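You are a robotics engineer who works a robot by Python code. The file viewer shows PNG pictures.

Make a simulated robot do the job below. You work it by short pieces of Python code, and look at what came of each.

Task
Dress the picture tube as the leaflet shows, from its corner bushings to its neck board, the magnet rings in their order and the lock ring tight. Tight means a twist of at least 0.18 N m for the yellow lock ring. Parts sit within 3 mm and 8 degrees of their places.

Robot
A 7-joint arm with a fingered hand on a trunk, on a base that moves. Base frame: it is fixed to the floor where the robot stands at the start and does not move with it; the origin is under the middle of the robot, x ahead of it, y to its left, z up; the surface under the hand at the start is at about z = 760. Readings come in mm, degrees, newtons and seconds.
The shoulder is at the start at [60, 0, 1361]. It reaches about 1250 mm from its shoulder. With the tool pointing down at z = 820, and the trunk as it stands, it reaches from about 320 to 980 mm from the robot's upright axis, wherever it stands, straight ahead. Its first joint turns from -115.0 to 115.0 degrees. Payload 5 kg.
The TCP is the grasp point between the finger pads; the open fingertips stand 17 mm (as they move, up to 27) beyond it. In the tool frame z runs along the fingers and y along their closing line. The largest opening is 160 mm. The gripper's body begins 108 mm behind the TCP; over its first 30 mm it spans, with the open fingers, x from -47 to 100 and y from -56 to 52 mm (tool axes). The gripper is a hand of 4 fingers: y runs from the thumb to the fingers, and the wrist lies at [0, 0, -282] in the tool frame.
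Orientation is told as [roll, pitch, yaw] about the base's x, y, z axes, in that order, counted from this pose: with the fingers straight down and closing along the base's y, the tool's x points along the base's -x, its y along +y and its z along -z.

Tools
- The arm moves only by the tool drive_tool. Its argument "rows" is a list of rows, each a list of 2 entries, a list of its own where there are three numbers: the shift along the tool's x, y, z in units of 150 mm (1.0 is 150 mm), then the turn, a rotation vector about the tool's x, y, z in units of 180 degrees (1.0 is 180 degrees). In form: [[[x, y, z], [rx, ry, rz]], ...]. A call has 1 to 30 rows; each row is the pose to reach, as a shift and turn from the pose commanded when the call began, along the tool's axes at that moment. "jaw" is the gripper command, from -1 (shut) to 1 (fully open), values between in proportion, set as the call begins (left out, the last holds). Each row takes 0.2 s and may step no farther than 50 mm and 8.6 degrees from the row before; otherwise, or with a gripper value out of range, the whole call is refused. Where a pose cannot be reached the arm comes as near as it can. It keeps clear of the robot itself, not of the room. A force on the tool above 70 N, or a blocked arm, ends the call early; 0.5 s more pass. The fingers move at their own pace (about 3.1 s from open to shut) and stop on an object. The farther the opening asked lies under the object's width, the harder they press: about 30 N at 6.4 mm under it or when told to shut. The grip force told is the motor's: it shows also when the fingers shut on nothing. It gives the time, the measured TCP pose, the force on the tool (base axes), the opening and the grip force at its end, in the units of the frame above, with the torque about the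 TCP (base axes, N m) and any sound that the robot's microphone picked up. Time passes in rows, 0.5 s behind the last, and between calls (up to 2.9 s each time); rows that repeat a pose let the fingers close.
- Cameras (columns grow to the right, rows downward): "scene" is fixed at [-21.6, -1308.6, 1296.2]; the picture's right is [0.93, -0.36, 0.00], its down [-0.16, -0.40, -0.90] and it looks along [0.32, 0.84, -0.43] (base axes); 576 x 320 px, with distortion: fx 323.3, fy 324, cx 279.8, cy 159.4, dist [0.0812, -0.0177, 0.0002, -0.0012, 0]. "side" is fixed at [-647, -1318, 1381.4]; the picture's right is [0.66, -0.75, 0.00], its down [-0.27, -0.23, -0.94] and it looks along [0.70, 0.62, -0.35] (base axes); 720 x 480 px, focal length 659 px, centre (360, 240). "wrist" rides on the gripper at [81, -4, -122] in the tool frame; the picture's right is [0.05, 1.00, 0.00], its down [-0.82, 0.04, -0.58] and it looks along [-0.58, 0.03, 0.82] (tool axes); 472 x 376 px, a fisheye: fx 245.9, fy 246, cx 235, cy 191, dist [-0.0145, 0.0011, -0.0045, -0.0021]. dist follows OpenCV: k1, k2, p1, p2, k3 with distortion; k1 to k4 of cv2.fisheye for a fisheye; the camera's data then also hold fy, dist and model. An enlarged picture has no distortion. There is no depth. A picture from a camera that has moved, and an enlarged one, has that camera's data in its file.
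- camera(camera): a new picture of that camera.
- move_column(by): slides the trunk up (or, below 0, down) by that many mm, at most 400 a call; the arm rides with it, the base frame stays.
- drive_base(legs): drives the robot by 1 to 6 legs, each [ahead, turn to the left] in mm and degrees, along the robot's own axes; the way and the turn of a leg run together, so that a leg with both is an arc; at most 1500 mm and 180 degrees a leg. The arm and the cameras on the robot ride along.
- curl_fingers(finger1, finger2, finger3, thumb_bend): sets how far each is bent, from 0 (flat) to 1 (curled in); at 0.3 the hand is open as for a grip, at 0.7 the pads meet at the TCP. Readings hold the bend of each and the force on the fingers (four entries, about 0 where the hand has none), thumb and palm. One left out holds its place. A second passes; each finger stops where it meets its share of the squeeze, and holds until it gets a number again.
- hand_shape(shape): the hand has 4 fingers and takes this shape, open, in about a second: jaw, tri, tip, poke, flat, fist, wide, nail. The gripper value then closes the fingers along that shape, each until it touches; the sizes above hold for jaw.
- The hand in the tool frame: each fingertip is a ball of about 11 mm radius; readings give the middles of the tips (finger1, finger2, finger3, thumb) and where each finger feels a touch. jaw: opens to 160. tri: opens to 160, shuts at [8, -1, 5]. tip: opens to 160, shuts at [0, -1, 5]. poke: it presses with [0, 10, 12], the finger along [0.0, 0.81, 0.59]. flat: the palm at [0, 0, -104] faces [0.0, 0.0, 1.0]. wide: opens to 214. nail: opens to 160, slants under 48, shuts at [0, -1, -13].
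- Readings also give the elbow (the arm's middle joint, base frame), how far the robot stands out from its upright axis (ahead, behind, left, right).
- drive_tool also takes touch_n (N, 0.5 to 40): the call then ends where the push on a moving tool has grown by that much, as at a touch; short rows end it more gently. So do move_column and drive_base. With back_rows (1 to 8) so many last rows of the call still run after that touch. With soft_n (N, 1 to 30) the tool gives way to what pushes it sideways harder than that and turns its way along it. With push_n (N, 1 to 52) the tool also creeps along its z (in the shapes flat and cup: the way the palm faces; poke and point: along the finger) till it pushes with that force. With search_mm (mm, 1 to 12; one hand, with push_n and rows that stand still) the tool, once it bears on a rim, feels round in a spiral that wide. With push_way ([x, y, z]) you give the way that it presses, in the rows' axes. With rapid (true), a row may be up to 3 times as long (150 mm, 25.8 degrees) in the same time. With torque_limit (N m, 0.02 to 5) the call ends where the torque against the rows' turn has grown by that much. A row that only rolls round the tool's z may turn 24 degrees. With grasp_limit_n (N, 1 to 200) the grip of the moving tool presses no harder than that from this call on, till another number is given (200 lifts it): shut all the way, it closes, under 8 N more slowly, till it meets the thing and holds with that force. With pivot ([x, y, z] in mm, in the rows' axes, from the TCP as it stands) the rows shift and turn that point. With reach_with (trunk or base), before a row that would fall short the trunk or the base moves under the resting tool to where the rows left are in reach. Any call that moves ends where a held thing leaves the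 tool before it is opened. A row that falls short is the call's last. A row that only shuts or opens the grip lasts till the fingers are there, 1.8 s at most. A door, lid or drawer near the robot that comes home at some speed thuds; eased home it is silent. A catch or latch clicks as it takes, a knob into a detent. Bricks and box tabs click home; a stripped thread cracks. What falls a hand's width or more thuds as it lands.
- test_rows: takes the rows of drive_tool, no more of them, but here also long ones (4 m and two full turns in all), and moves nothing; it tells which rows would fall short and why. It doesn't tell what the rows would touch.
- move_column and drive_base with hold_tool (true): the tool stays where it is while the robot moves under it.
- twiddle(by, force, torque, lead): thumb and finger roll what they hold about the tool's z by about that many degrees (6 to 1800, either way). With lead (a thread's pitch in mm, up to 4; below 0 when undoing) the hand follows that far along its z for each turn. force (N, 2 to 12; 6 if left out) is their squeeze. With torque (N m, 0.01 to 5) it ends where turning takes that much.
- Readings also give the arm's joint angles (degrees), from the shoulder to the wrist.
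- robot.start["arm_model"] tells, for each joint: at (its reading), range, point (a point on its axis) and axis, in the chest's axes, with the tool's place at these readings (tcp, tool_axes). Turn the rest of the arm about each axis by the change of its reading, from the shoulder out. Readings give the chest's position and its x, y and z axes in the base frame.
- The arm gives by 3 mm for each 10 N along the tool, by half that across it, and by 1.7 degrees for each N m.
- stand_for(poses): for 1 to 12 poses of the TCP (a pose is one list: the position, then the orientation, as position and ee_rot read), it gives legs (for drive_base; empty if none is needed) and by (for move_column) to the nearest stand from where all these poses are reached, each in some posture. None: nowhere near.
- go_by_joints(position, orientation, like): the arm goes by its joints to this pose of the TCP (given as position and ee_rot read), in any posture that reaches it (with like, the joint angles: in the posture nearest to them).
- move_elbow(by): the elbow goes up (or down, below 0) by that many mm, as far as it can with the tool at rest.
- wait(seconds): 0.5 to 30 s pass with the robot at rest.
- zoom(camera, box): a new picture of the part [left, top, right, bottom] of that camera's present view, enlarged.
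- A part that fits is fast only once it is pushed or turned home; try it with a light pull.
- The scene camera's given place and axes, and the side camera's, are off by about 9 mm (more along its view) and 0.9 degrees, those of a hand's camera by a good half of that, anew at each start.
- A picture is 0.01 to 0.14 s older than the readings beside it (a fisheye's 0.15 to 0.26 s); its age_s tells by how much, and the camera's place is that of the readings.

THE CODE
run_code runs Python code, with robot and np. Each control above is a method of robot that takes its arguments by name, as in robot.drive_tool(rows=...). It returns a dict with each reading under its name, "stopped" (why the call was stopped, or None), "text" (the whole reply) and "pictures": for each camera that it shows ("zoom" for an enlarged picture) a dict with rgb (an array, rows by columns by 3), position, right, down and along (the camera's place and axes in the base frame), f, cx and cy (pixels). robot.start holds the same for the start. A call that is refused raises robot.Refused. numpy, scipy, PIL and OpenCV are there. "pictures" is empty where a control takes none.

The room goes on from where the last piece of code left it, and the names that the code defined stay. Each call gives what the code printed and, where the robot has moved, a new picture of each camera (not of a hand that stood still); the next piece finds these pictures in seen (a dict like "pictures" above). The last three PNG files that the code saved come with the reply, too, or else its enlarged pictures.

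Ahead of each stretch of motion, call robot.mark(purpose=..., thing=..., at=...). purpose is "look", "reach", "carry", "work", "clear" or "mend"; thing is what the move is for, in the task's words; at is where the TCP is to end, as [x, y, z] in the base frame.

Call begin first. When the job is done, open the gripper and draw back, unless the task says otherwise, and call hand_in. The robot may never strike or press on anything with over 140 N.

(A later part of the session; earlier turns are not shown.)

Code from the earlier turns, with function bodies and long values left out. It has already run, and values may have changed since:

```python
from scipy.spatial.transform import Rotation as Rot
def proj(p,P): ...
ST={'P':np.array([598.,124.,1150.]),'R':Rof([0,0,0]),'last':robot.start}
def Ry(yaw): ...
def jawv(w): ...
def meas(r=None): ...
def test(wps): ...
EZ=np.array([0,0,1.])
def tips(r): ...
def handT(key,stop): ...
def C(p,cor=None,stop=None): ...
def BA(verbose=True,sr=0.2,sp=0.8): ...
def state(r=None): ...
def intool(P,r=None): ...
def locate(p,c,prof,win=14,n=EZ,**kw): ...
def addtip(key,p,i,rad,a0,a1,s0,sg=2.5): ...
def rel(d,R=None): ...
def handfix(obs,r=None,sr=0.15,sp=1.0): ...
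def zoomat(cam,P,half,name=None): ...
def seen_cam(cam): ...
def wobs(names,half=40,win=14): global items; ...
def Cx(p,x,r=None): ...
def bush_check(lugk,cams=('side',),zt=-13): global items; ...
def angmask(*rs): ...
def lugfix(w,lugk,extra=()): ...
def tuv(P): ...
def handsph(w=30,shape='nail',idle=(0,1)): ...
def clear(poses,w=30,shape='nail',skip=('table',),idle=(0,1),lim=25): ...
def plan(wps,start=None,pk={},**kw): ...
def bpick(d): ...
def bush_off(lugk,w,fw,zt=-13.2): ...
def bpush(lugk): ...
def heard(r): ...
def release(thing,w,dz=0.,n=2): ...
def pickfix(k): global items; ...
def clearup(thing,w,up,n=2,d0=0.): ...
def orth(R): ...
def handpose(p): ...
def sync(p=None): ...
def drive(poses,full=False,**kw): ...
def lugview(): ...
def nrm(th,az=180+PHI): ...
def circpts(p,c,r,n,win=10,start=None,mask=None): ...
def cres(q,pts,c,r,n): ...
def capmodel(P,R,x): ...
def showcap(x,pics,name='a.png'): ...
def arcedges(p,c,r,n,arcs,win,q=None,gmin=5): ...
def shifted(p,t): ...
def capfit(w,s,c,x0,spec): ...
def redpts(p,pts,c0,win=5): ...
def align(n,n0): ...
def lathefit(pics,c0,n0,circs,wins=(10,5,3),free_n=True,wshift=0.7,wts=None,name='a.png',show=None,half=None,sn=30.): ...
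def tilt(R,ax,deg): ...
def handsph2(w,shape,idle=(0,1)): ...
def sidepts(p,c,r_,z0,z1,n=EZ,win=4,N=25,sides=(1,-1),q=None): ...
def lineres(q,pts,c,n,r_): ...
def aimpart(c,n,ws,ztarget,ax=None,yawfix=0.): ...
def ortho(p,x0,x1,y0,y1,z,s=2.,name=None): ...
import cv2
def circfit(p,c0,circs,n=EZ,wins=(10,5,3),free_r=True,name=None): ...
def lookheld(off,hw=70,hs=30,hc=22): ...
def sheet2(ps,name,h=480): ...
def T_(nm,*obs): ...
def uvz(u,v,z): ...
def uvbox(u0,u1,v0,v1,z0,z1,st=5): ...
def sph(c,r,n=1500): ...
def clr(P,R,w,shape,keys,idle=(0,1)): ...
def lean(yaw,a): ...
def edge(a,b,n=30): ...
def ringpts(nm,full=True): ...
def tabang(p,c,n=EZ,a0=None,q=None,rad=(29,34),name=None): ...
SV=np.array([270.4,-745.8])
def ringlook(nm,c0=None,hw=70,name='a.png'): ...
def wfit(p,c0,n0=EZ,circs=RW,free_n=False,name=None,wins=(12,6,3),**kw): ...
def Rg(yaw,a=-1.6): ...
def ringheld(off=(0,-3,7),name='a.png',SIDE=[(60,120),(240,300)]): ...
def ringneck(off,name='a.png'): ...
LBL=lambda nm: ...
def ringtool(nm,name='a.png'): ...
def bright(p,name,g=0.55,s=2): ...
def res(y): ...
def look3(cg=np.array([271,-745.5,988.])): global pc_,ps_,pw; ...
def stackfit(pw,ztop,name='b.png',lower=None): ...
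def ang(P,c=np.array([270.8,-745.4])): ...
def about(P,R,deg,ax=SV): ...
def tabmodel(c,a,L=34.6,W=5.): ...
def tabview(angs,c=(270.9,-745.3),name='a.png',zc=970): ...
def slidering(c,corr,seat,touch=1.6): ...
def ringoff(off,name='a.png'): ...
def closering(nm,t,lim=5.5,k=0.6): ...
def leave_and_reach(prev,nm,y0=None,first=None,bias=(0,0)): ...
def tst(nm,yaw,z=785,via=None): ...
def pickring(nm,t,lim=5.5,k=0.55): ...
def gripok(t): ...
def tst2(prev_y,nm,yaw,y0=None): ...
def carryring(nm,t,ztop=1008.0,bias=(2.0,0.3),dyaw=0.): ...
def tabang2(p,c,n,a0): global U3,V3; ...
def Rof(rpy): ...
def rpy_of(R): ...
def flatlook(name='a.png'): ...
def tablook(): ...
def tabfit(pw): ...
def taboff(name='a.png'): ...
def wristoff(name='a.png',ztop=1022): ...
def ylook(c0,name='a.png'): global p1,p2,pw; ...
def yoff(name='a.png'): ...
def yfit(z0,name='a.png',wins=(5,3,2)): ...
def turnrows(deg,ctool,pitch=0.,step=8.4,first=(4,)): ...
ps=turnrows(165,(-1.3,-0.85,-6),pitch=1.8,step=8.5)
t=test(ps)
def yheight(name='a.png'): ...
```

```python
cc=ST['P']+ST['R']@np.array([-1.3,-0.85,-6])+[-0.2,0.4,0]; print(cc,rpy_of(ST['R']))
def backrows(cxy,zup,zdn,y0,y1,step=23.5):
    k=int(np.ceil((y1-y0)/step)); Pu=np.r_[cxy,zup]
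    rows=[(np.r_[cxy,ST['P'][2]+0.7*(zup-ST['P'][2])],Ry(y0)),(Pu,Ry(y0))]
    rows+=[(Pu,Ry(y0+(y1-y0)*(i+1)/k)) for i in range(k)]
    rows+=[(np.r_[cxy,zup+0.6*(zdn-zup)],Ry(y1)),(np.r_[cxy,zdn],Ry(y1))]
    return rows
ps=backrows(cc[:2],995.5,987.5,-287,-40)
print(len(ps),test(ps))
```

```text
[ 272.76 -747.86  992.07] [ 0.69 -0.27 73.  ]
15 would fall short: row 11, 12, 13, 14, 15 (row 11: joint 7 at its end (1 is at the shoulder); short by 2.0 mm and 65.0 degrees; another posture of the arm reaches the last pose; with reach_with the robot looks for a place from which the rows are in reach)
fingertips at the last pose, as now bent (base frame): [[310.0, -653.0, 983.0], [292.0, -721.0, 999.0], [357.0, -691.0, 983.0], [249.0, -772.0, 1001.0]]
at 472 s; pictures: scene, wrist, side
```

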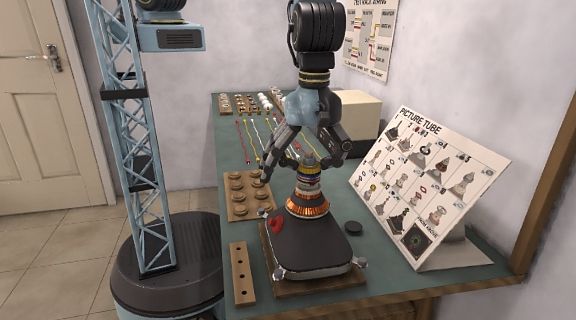

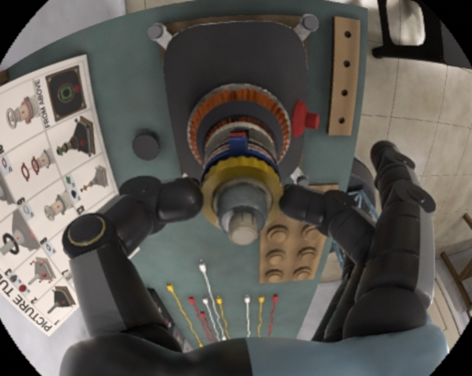

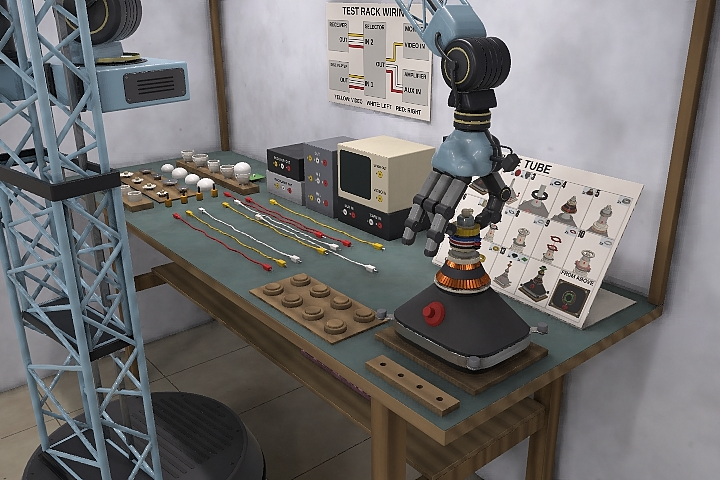

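```python
def torows(poses,P=None,R=None):
    P=ST['P'] if P is None else P; R=ST['R'] if R is None else R; out=[]; prev=np.zeros(3)
    for p,r in poses:
        rv=Rot.from_matrix(R.T@r).as_rotvec(); a=np.linalg.norm(rv)
        if a>1e-6:
            c_=[rv,rv*(1-2*np.pi/a),rv*(1+2*np.pi/a)]; rv=min(c_,key=lambda v:np.linalg.norm(v-prev))
        prev=rv; out.append([(R.T@(p-P)/150).tolist(),(rv/np.pi).tolist()])
    return out
print(np.round([r_[1] for r_ in torows(ps)],3))
print(test(ps))
```

```text
[[ 0.    0.    0.  ]
 [ 0.    0.    0.  ]
 [ 0.    0.   -0.12]
 [ 0.    0.   -0.25]
 [ 0.    0.   -0.37]
 [ 0.    0.   -0.5 ]
 [ 0.    0.01 -0.62]
 [ 0.    0.01 -0.75]
 [-0.    0.01 -0.87]
 [-0.    0.01 -1.  ]
 [-0.    0.01 -1.12]
 [-0.01  0.01 -1.25]
 [-0.01  0.01 -1.37]
 [-0.01  0.01 -1.37]
 [-0.01  0.01 -1.37]]
every row is in reach
fingertips at the last pose, as now bent (base frame): [[310.0, -653.0, 983.0], [292.0, -721.0, 999.0], [357.0, -691.0, 983.0], [249.0, -772.0, 1001.0]]
at 472 s; pictures: scene, wrist, side
```

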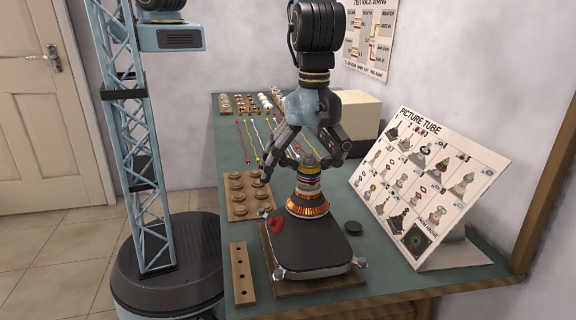

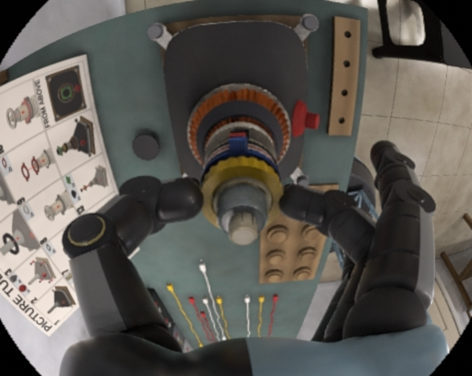

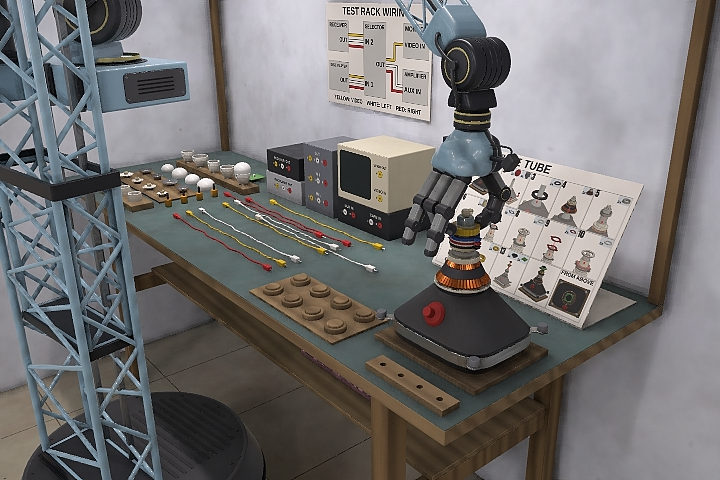

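```python
ps=backrows(cc[:2],995.5,987.5,-287,-40,step=21)
try:
    r=drive(ps,jaw=jawv(55)); state(); print(r['joint angles'],r["joints allow a turn about the tool's z of"],r.get('touch'))
    _=yheight(None); Pm,Rm=meas(); c,n=ylook(np.r_[270.8,-745.45,998.7])
except robot.Refused as e: print('refused',e)
```

```text
t 476.1 pos [270.8, -745.3, 986.8] rot [-0.1, 0.1, -39.8] F [-0.6, -0.5, 0.0] T [-0.05, -0.01, -0.03] w 54.6 g 0.1 | stopped: None
   meas-cmd [-1.96  2.56 -0.7 ]
bend [0.03, 0.59, 0.01, 0.42] ff [0.1, 0.0, 0.0, 0.0, 0.0, 0.1] tips [[29.9, 122.4, -12.1], [0.4, 38.8, -6.5], [-29.7, 124.5, -15.4], [0.0, -39.6, -8.7]] cmd [ 272.76 -747.86  987.5 ] [  0.   0. -40.]
[84.9, 57.8, 17.1, 82.6, -21.6, 42.8, -109.6] [330.0, -80.0] None
side bottom [988.0, 988.0, 986.3] top(inner) [998.9, 998.9, 998.2]
scene bottom [988.1, 987.7, 987.8] top(inner) [997.8, 997.7, 998.6]
ring [ 270.   -745.28 1000.49] [-0.03  0.01  1.  ] tool [  0.24  -0.51 -12.48] [ 0.03 -0.01 -1.  ]
at 476 s; pictures: scene, wrist, side, a.png
```

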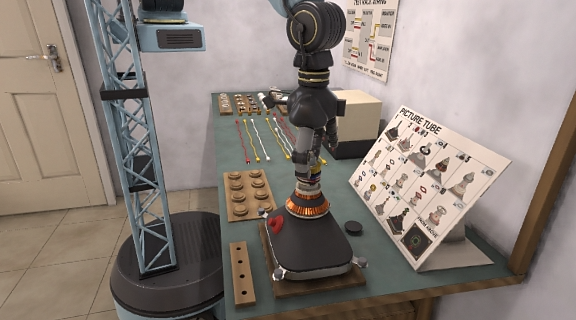

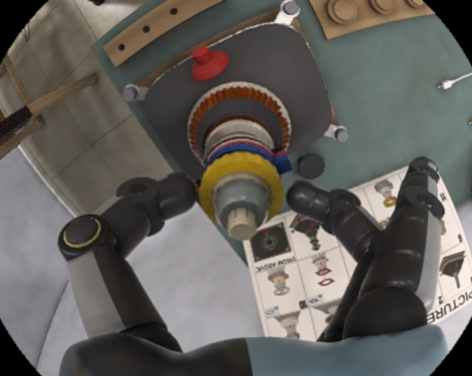

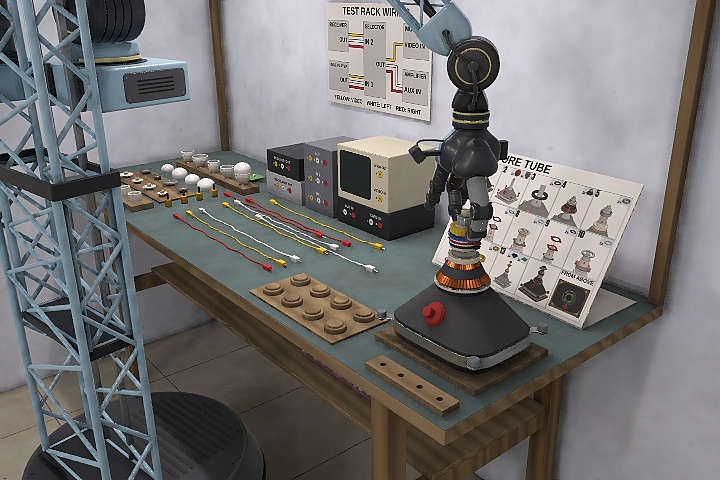

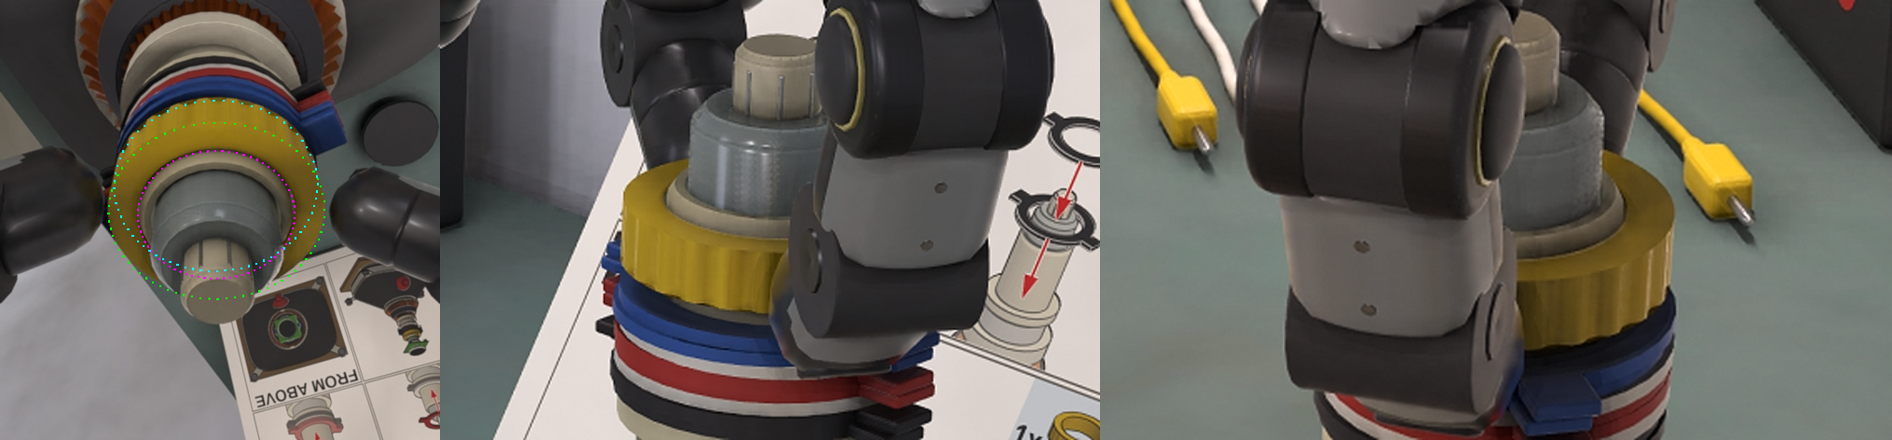

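```python
def rollrows(deg,step=16,hold=2,dz=0.):
    a=[0.]*hold+[6.,18.]; rest=deg-18-6; k=int(np.ceil(rest/step)); a+=list(18+rest*np.arange(1,k+1)/k)+[deg]
    return [(ST['P']+[0,0,dz*t/deg],Rot.from_euler('z',-t,degrees=True).as_matrix()@ST['R']) for t in a]
ps=rollrows(265,hold=3); t=test(ps); print(len(ps),t)
if t.startswith('every'):
    r=drive(ps,jaw=-1,grasp_limit_n=8,torque_limit=0.2); state(); print(r['joint angles'],r["joints allow a turn about the tool's z of"],r.get('touch'))
    _=yheight('b.png'); a,b=tabview([(976.4,0),(981.2,0),(983.7,0)],zc=987)
```

```text
22 every row is in reach
fingertips at the last pose, as now bent (base frame): [[154.0, -700.0, 999.0], [240.0, -724.0, 994.0], [186.0, -649.0, 1002.0], [304.0, -769.0, 996.0]]
t 481.1 pos [271.1, -745.3, 986.9] rot [-0.3, -0.2, 54.8] F [-1.5, 0.6, 0.0] T [-0.03, -0.06, 0.04] w 41.8 g 8.3 | stopped: None
   meas-cmd [-1.66  2.56 -0.6 ]
bend [0.27, 0.63, 0.27, 0.47] ff [0.1, 6.5, 0.0, 0.1, 4.8, 0.0] tips [[29.3, 94.8, 3.7], [-0.1, 33.5, -10.7], [-29.9, 93.2, 3.5], [-0.5, -34.8, -13.8]] cmd [ 272.76 -747.86  987.5 ] [ 0.  0. 55.]
[49.9, 64.3, -40.3, 82.7, 48.9, 51.2, 109.5] [70.0, -350.0] [None, [-0.3, 24.0, -11.7], None, [-0.6, -25.3, -11.1]]
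side bottom [986.5, 986.5, 986.4] top(inner) [997.5, 997.5, 997.4]
scene bottom [986.5, 986.4, 986.3] top(inner) [997.3, 997.4, 997.2]
at 481 s; pictures: scene, wrist, side, b.png, a.png
```

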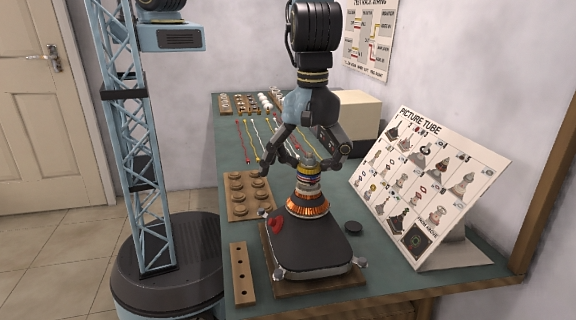

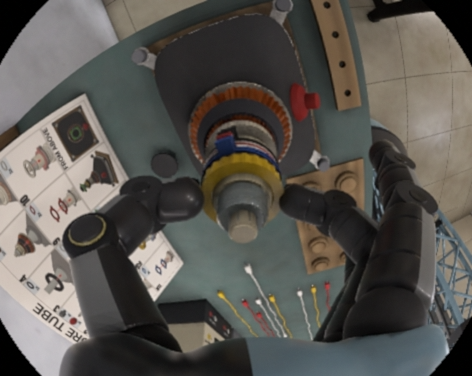

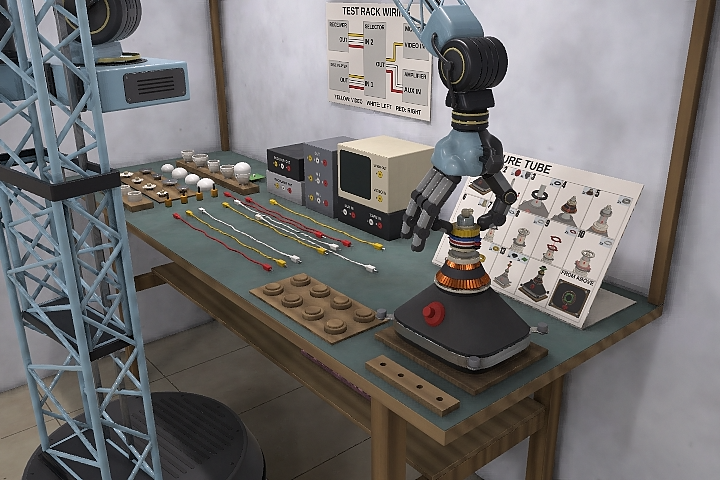

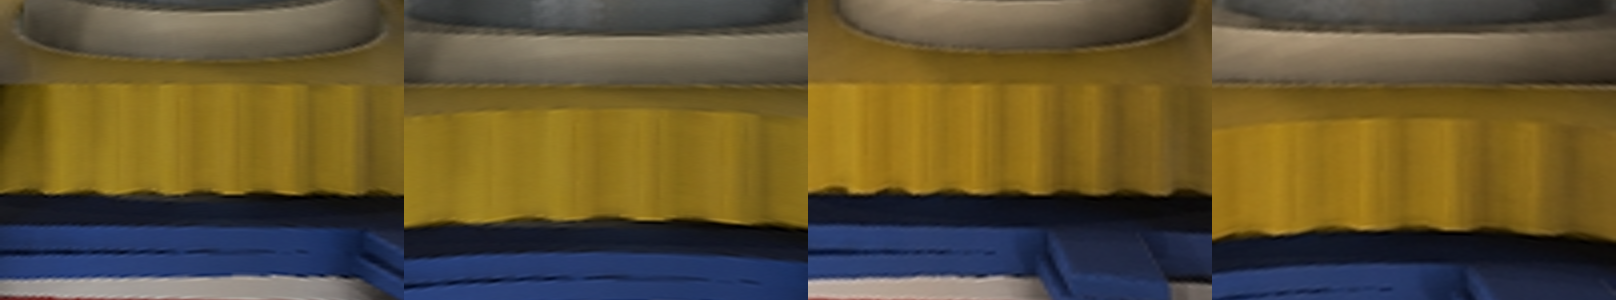

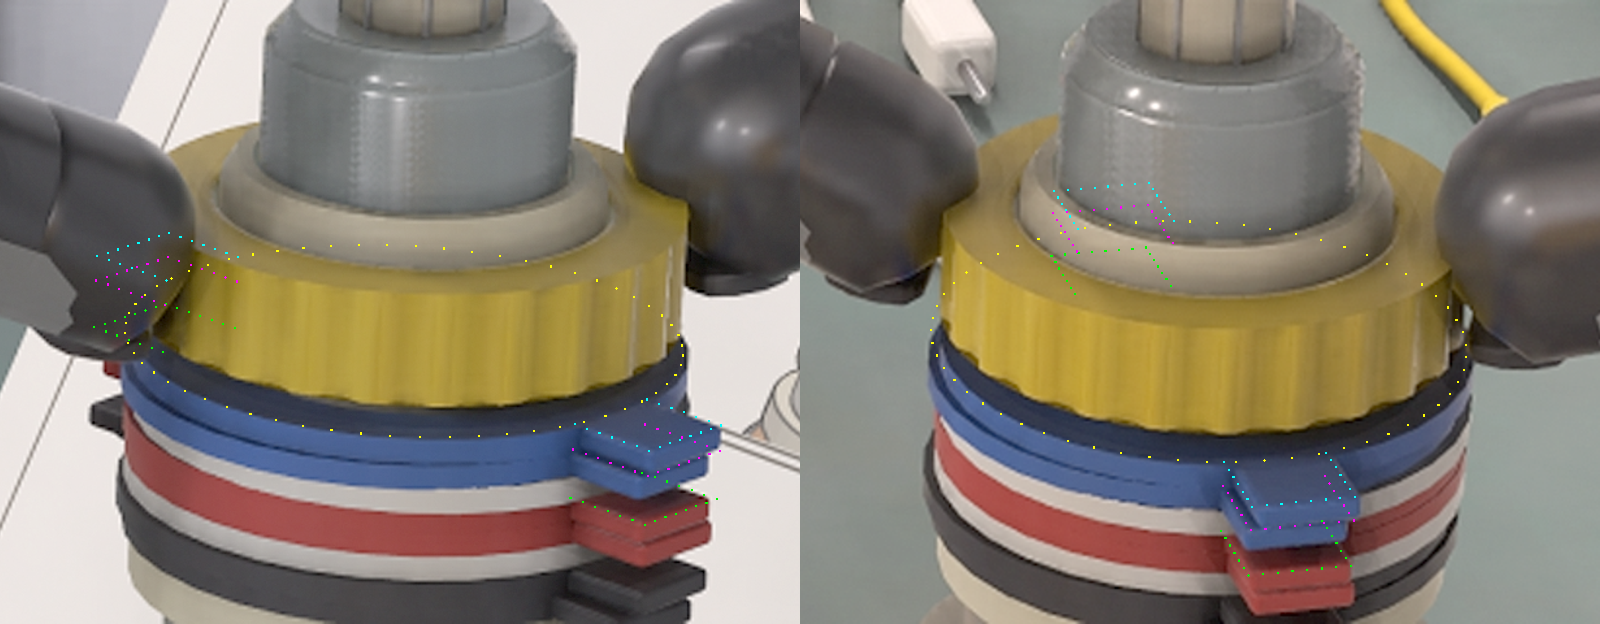

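```python
cxy=np.array([272.5,-747.8])
ps=backrows(cxy,995.5,987.2,-305,-40,step=22.5); t=test(ps); print(len(ps),t)
if t.startswith('every'):
    r=drive(ps,jaw=jawv(55)); print(r.get('touch'))
    Pm,Rm=meas(); ok=(not r['stopped']) and np.linalg.norm(r['ft_force'])<2.5 and abs(Pm[2]-986.8)<1.3 and np.linalg.norm(Pm[:2]-[270.7,-745.4])<1.8
    print('ok',ok)
    if ok:
        ps=rollrows(270,hold=3)
        r=drive(ps,jaw=-1,grasp_limit_n=8,torque_limit=0.2); state(); print(r['joint angles'],r.get('touch'))
    _=yheight('b.png'); a,b=tabview([(976.4,0),(981.2,0),(983.7,0)],zc=987)
```

```text
16 every row is in reach
fingertips at the last pose, as now bent (base frame): [[309.0, -653.0, 983.0], [292.0, -720.0, 998.0], [355.0, -693.0, 983.0], [249.0, -772.0, 1001.0]]
t 484.8 pos [270.1, -745.0, 985.8] rot [0.1, 0.0, -39.9] F [-0.5, 0.2, 0.2] T [0.0, 0.0, -0.02] w 55.1 g 0.0 | stopped: None
   meas-cmd [-2.4  2.8 -1.4]
None
ok True
t 490.2 pos [270.0, -745.8, 988.4] rot [-0.1, 0.1, 49.6] F [-3.5, 1.1, 4.0] T [0.04, 0.03, 0.03] w 42.7 g 5.1 | stopped: None
   meas-cmd [-2.5  2.   1.2]
bend [0.16, 0.64, 0.16, 0.5] ff [0.1, 6.2, 0.1, 0.0, 2.0, 0.0] tips [[29.6, 107.8, -1.5], [-0.1, 30.7, -13.3], [-30.2, 108.4, -2.2], [0.1, -34.7, -13.4]] cmd [ 272.5 -747.8  987.2] [ 0.  0. 50.]
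[48.9, 64.8, -42.0, 82.7, 50.1, 52.1, 114.3] [None, [-1.9, 25.7, -6.0], None, [1.0, -25.4, -6.7]]
side bottom [984.9, 984.9, 984.9] top(inner) [995.9, 995.9, 995.9]
scene bottom [984.9, 984.8, 984.8] top(inner) [995.8, 995.8, 995.7]
at 490 s; pictures: scene, wrist, side, b.png, a.png
```

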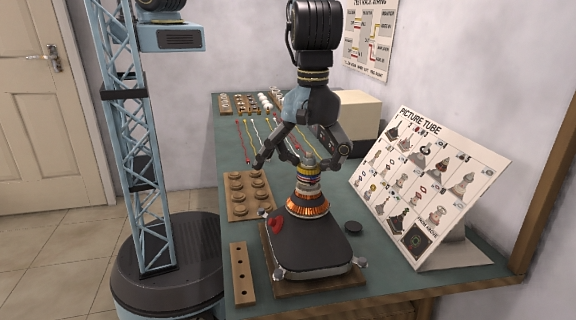

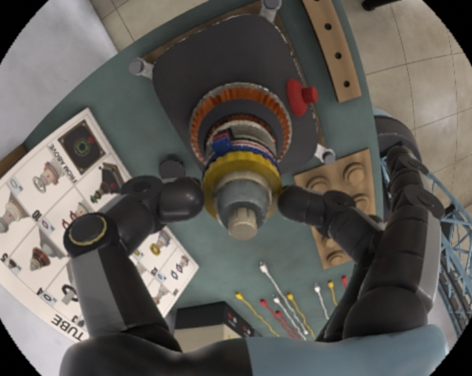

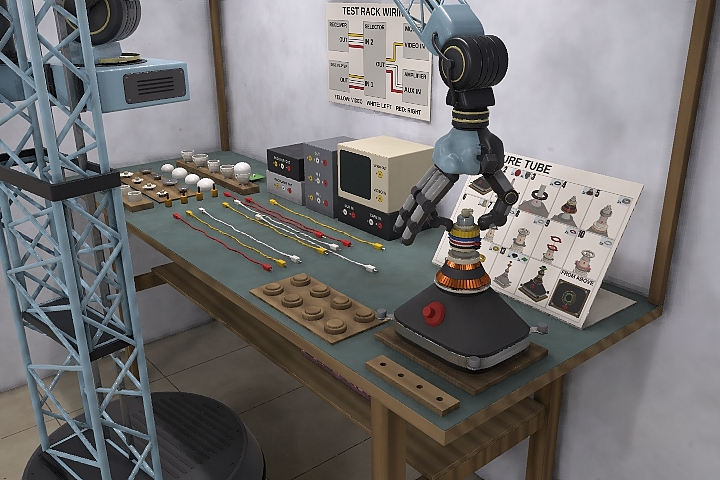

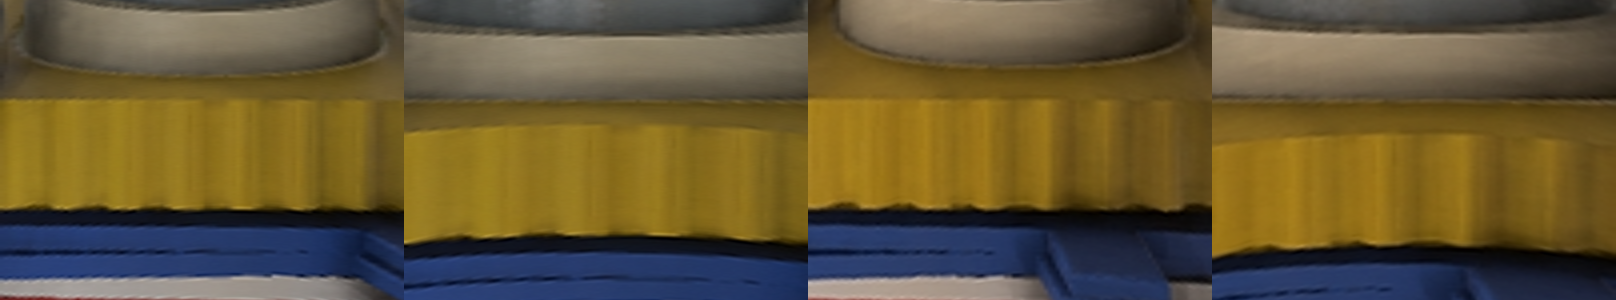

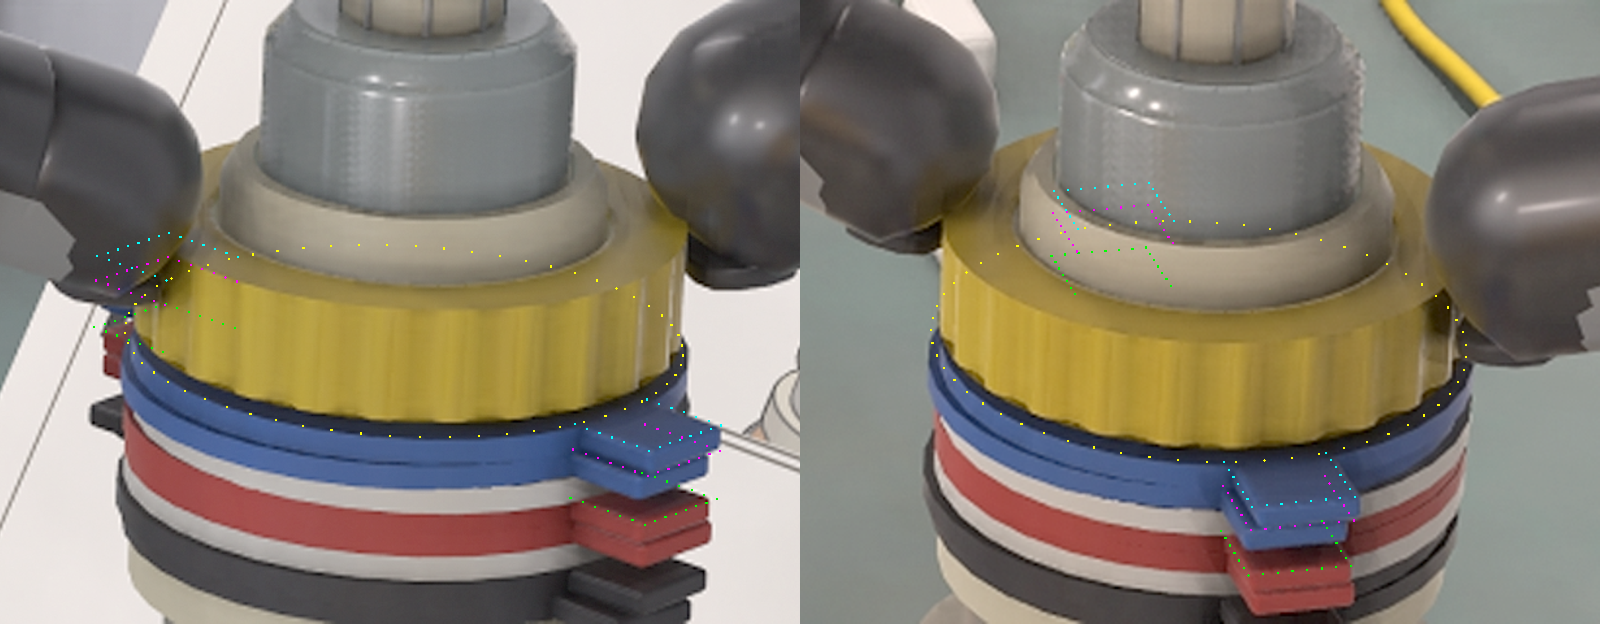

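```python
ST['P'][2]=987.2
ps=backrows(cxy+[0.1,-0.1],995.5,986.2,-310,-52,step=22.5); t=test(ps); print(len(ps),t)
if t.startswith('every'):
    r=drive(ps,jaw=jawv(55)); print(r.get('touch')); c,n=ylook(np.r_[270.8,-745.45,995.8])
```

```text
16 every row is in reach
fingertips at the last pose, as now bent (base frame): [[338.0, -655.0, 988.0], [296.0, -727.0, 999.0], [375.0, -703.0, 988.0], [244.0, -767.0, 1000.0]]
t 493.8 pos [270.6, -745.7, 985.2] rot [0.0, 0.0, -52.0] F [-0.3, 0.1, 0.2] T [0.04, -0.04, -0.04] w 54.8 g 0.1 | stopped: None
   meas-cmd [-2.   2.2 -1. ]
None
ring [ 271.82 -744.3   998.66] [-0.03  0.04  1.  ] tool [ -0.57   0.58 -11.74] [ 0.05  0.01 -1.  ]
at 494 s; pictures: scene, wrist, side, a.png
```

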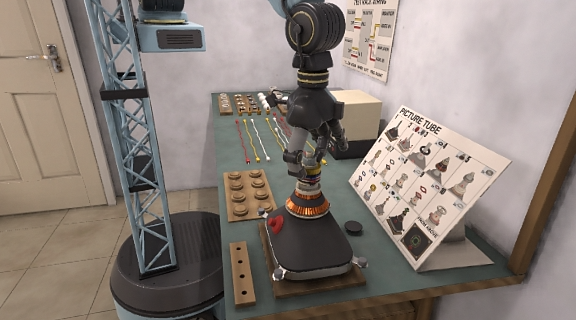

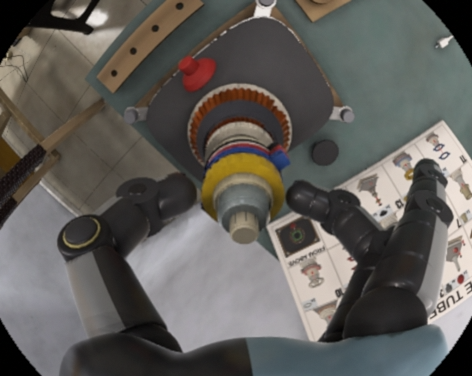

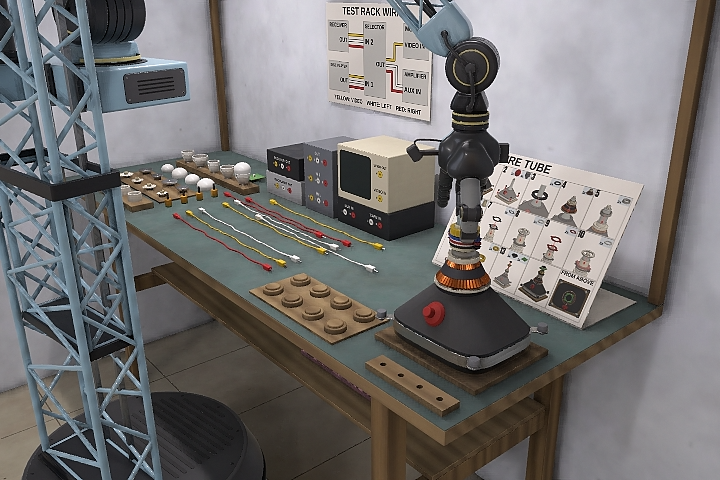

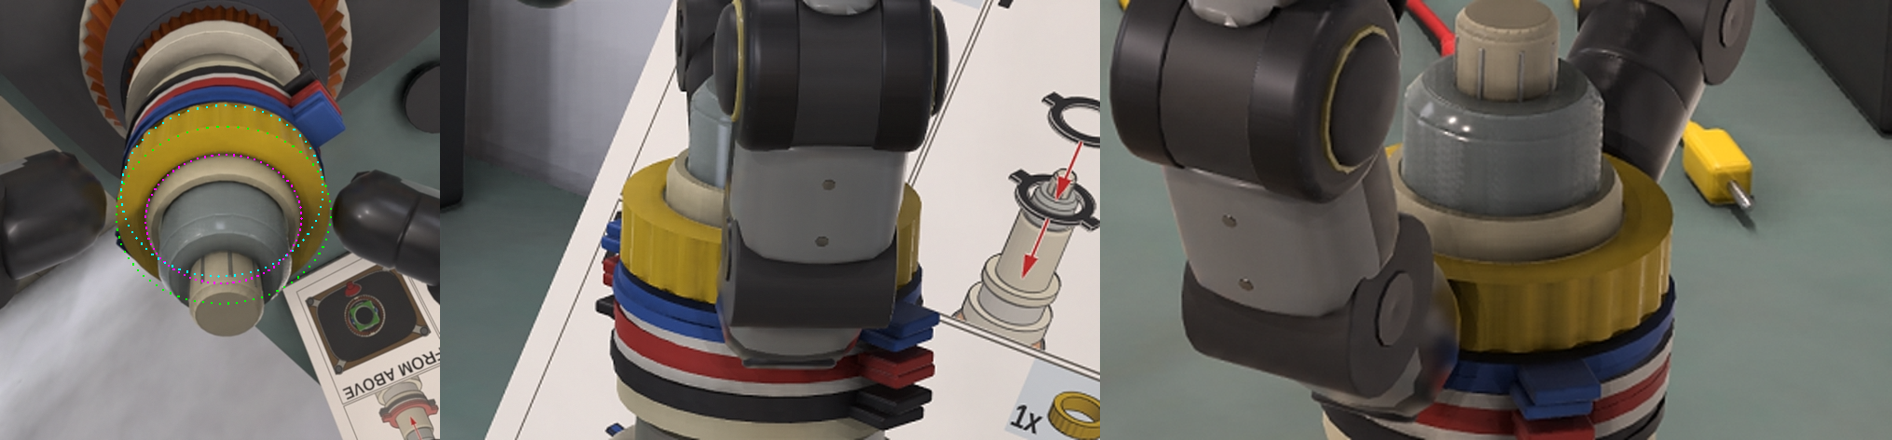

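```python
A=[0,0,0,7,21]+list(np.linspace(21,160,9)[1:])+[168,175]
Dz=[0]*(len(A)-2)+[-0.4,-1.6]
ps=[(ST['P']+[0,0,d_],Rot.from_euler('z',-t,degrees=True).as_matrix()@ST['R']) for t,d_ in zip(A,Dz)]
r=drive(ps,jaw=-1,grasp_limit_n=8,torque_limit=0.15); state(); print(r['joint angles'],r.get('touch'))
_=yheight('b.png'); a,b=tabview([(976.4,0),(981.2,0),(983.7,0)],zc=987)
```

```text
t 497.9 pos [271.2, -746.7, 986.9] rot [-0.3, -0.2, 132.5] F [-0.6, -0.4, 3.9] T [0.05, 0.02, 0.02] w 41.4 g 8.1 | stopped: None
   meas-cmd [-1.4  1.2  2.3]
bend [0.28, 0.64, 0.27, 0.5] ff [0.1, 8.7, 0.0, 0.1, 8.9, 0.0] tips [[29.1, 94.3, 4.0], [-0.1, 31.6, -11.5], [-30.2, 94.0, 5.1], [-0.4, -34.0, -13.1]] cmd [ 272.6 -747.9  984.6] [  0.   0. 133.]
[57.9, 60.0, -26.4, 82.1, 32.6, 46.0, 41.7] [None, [1.4, 23.9, -9.3], None, [-1.3, -25.0, -9.0]]
side bottom [987.85, 983.4, 982.7] top(inner) [994.6, 994.3, 997.0]
scene bottom [986.5, 988.2, 983.9] top(inner) [996.5, 998.1, 997.8]
at 498 s; pictures: scene, wrist, side, b.png, a.png
```

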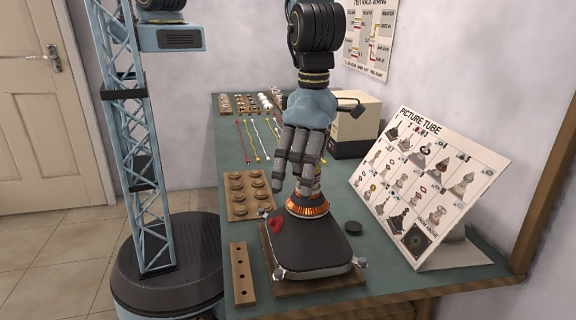

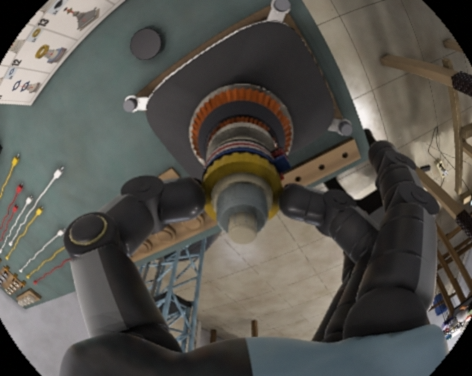

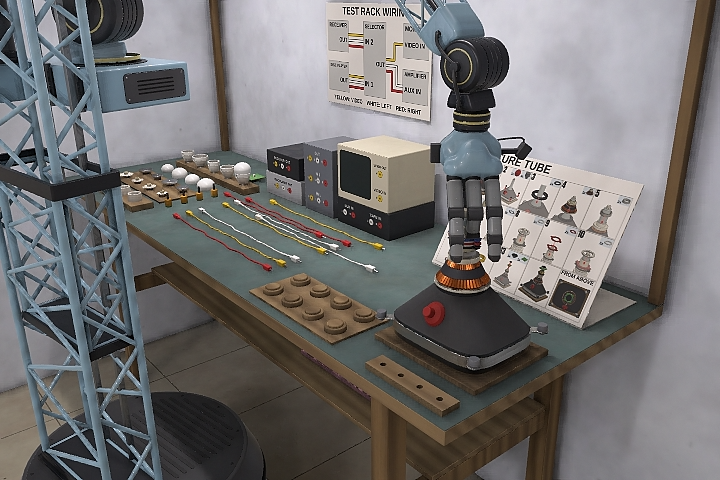

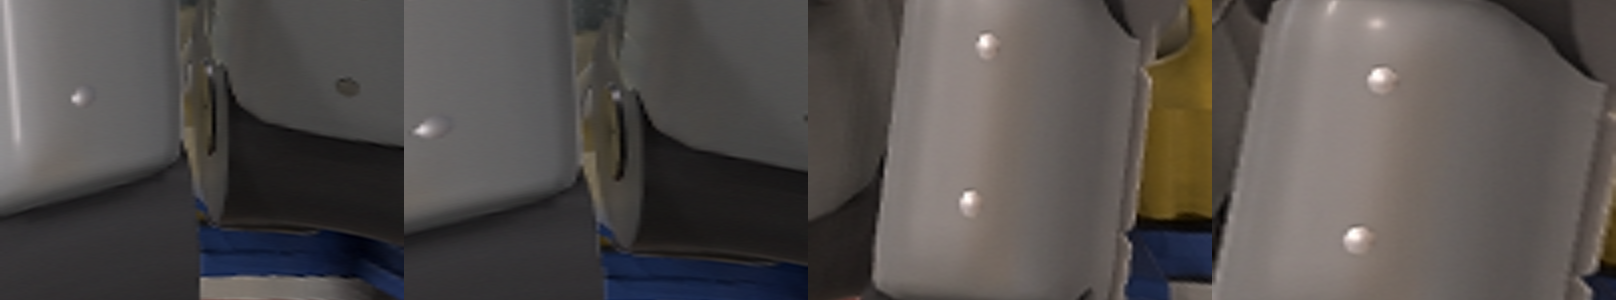

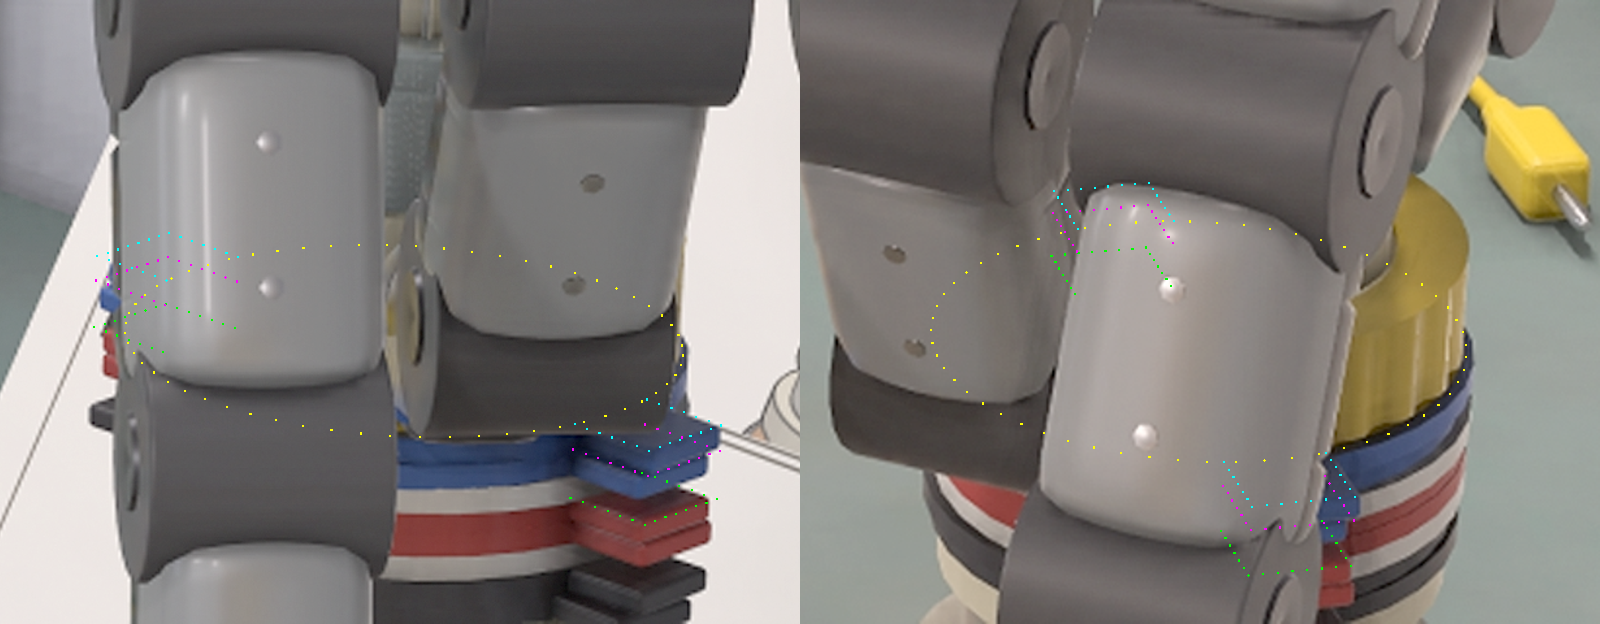

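```python
A=list(np.arange(1,24)*4.5); Dz=[-min(2.6,0.7*(i+1)) for i in range(len(A))]
ps=[(ST['P']+[0,0,d_],Rot.from_euler('z',-t,degrees=True).as_matrix()@ST['R']) for t,d_ in zip(A,Dz)]
t=test(ps); print(t)
if t.startswith('every'):
    r=drive(ps,grasp_limit_n=11,torque_limit=0.19,full=True)
    _=yheight('b.png'); a,b=tabview([(976.4,0),(981.2,0),(983.7,0)],zc=987)
```

```text
every row is in reach
fingertips at the last pose, as now bent (base frame): [[199.0, -679.0, 978.0], [256.0, -718.0, 993.0], [251.0, -649.0, 977.0], [288.0, -775.0, 996.0]]
time_s: 502.8
position: [271.2, -746.3, 984.8]
ee_rot: [-0.2, -0.2, 29.1]
ft_force: [-3.0, 2.1, 7.6]
torque: [-0.15, -0.09, 0.02]
grip_width: 41.6
grip_force: 10.9
shape: nail
bend: [0.27, 0.64, 0.27, 0.5]
finger forces: [0.0, 12.7, 0.0, 0.0, 11.8, 0.1]
fingertips: [[29.5, 94.6, 3.7], [-0.2, 32.5, -12.3], [-30.2, 94.0, 5.1], [-0.4, -34.0, -13.1]]
touch: [-, [-0.3, 24.0, -7.9], -, [-0.7, -24.5, -9.0]]
joint angles: [47.1, 66.9, -45.7, 82.7, 54.9, 54.0, 132.3]
elbow: [359.5, -365.3, 1517.3]
joints allow a turn about the tool's z of: [40.0, -360.0]
trunk travel left (down, up): [-703.0, 287.0]
robot x, y, heading: [0.6, 0.9, -0.1]
stands out: [449.0, 310.0, 350.0, 835.0]
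chest position: [-0.1, 0.7, 1348.2]
chest axes: [[1.0, 0.0001, 0.0001], [-0.0001, 1.0, -0.0003], [-0.0001, 0.0003, 1.0]]
   meas-cmd [-1.4  1.6  2.8]
side bottom [983.5, 983.5, 983.4] top(inner) [994.4, 994.4, 994.3]
scene bottom [983.5, 983.4, 983.4] top(inner) [994.3, 994.3, 994.1]
at 503 s; pictures: scene, wrist, side, b.png, a.png
```

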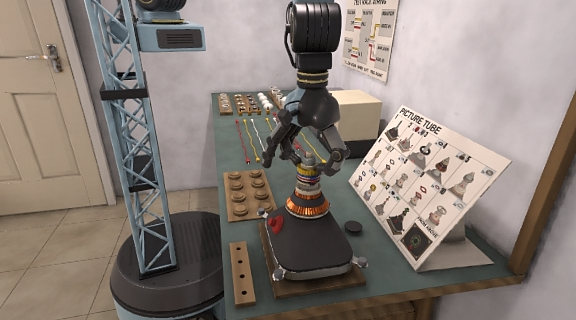

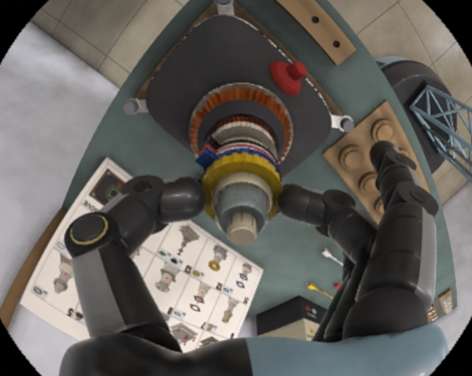

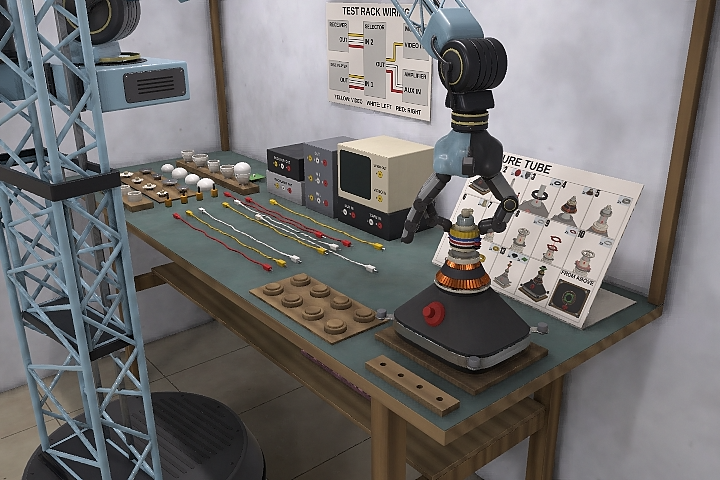

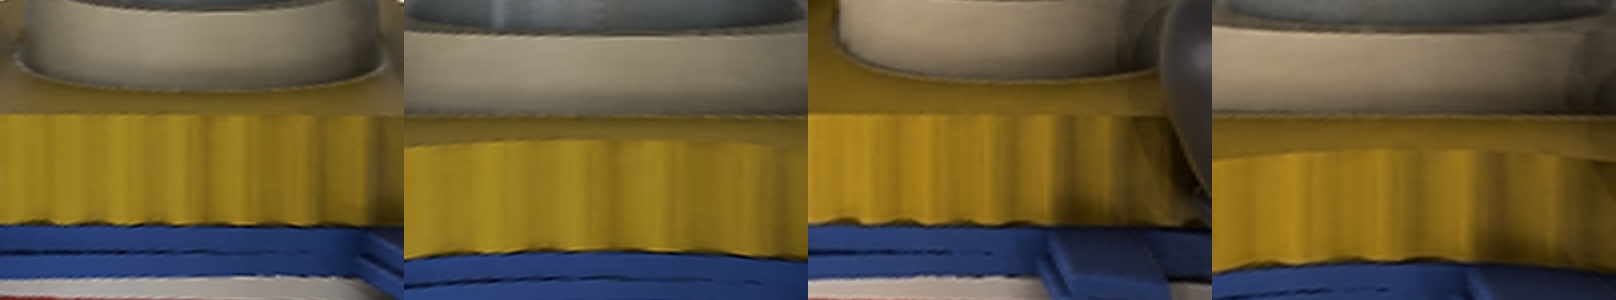

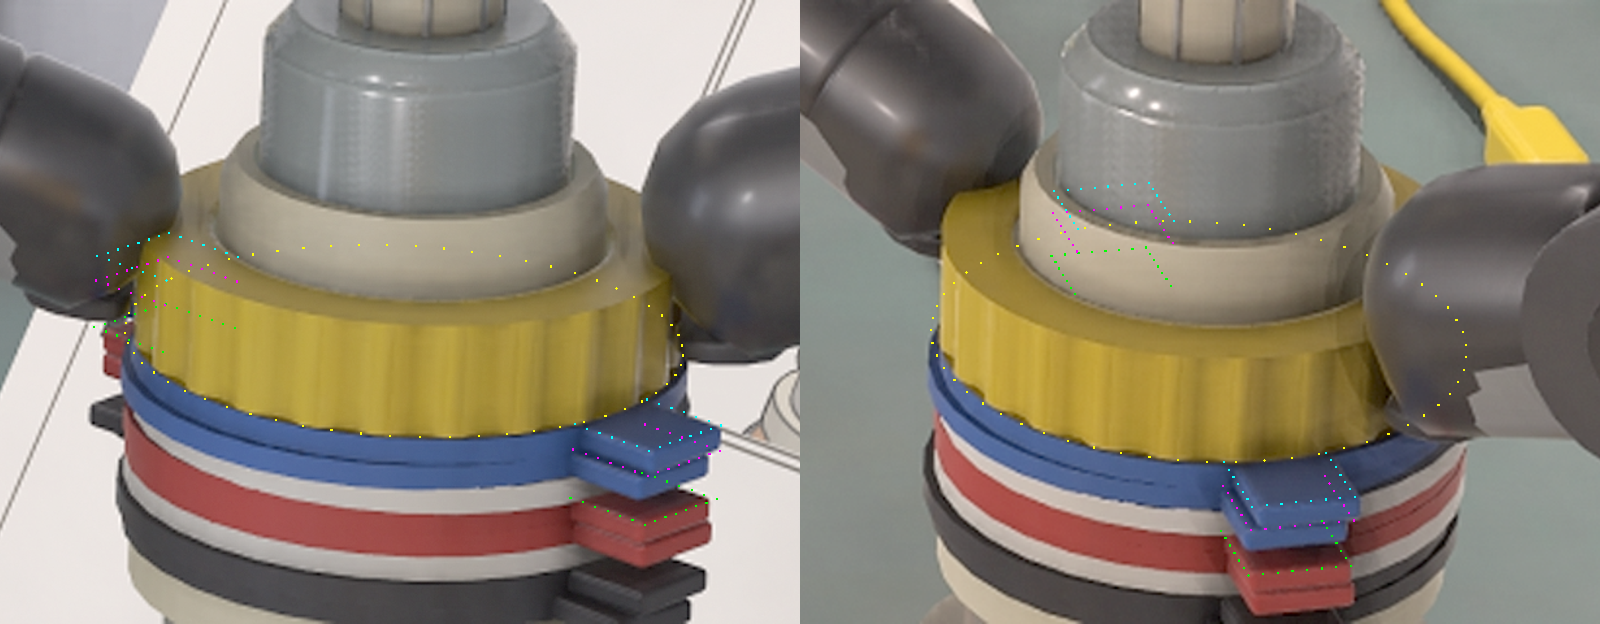

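```python
y0=rpy_of(ST['R'])[2]-360; print(y0)
cxy=np.array([272.3,-747.5]); Pu=np.r_[cxy,984.8]
ps=[(Pu,Ry(y0)),(Pu,Ry(y0+6))]+[(Pu,Ry(y)) for y in np.linspace(y0+6,-228,6)[1:]]+[(Pu,Ry(-223))]
t=test(ps); print(len(ps),t)
if t.startswith('every'):
    r=drive(ps,jaw=jawv(55)); print(r.get('touch'),r['joint angles']); c,n=ylook(np.r_[270.8,-745.45,994.4])
```

```text
-330.5
8 every row is in reach
fingertips at the last pose, as now bent (base frame): [[228.0, -835.0, 980.0], [249.0, -769.0, 996.0], [185.0, -794.0, 979.0], [294.0, -720.0, 999.0]]
t 504.9 pos [270.6, -743.7, 984.2] rot [-0.2, -0.3, 137.3] F [-0.2, 0.2, -0.2] T [0.0, -0.01, 0.0] w 55.2 g 0.1 | stopped: None
   meas-cmd [-1.7  3.8 -0.6]
None [58.3, 59.8, -25.4, 82.3, 31.5, 45.4, 37.5]
ring [ 271.3  -746.05  997.13] [ 0.07 -0.05  1.  ] tool [  0.77   0.15 -13.85] [ 0.08 -0.01 -1.  ]
at 505 s; pictures: scene, wrist, side, a.png
```

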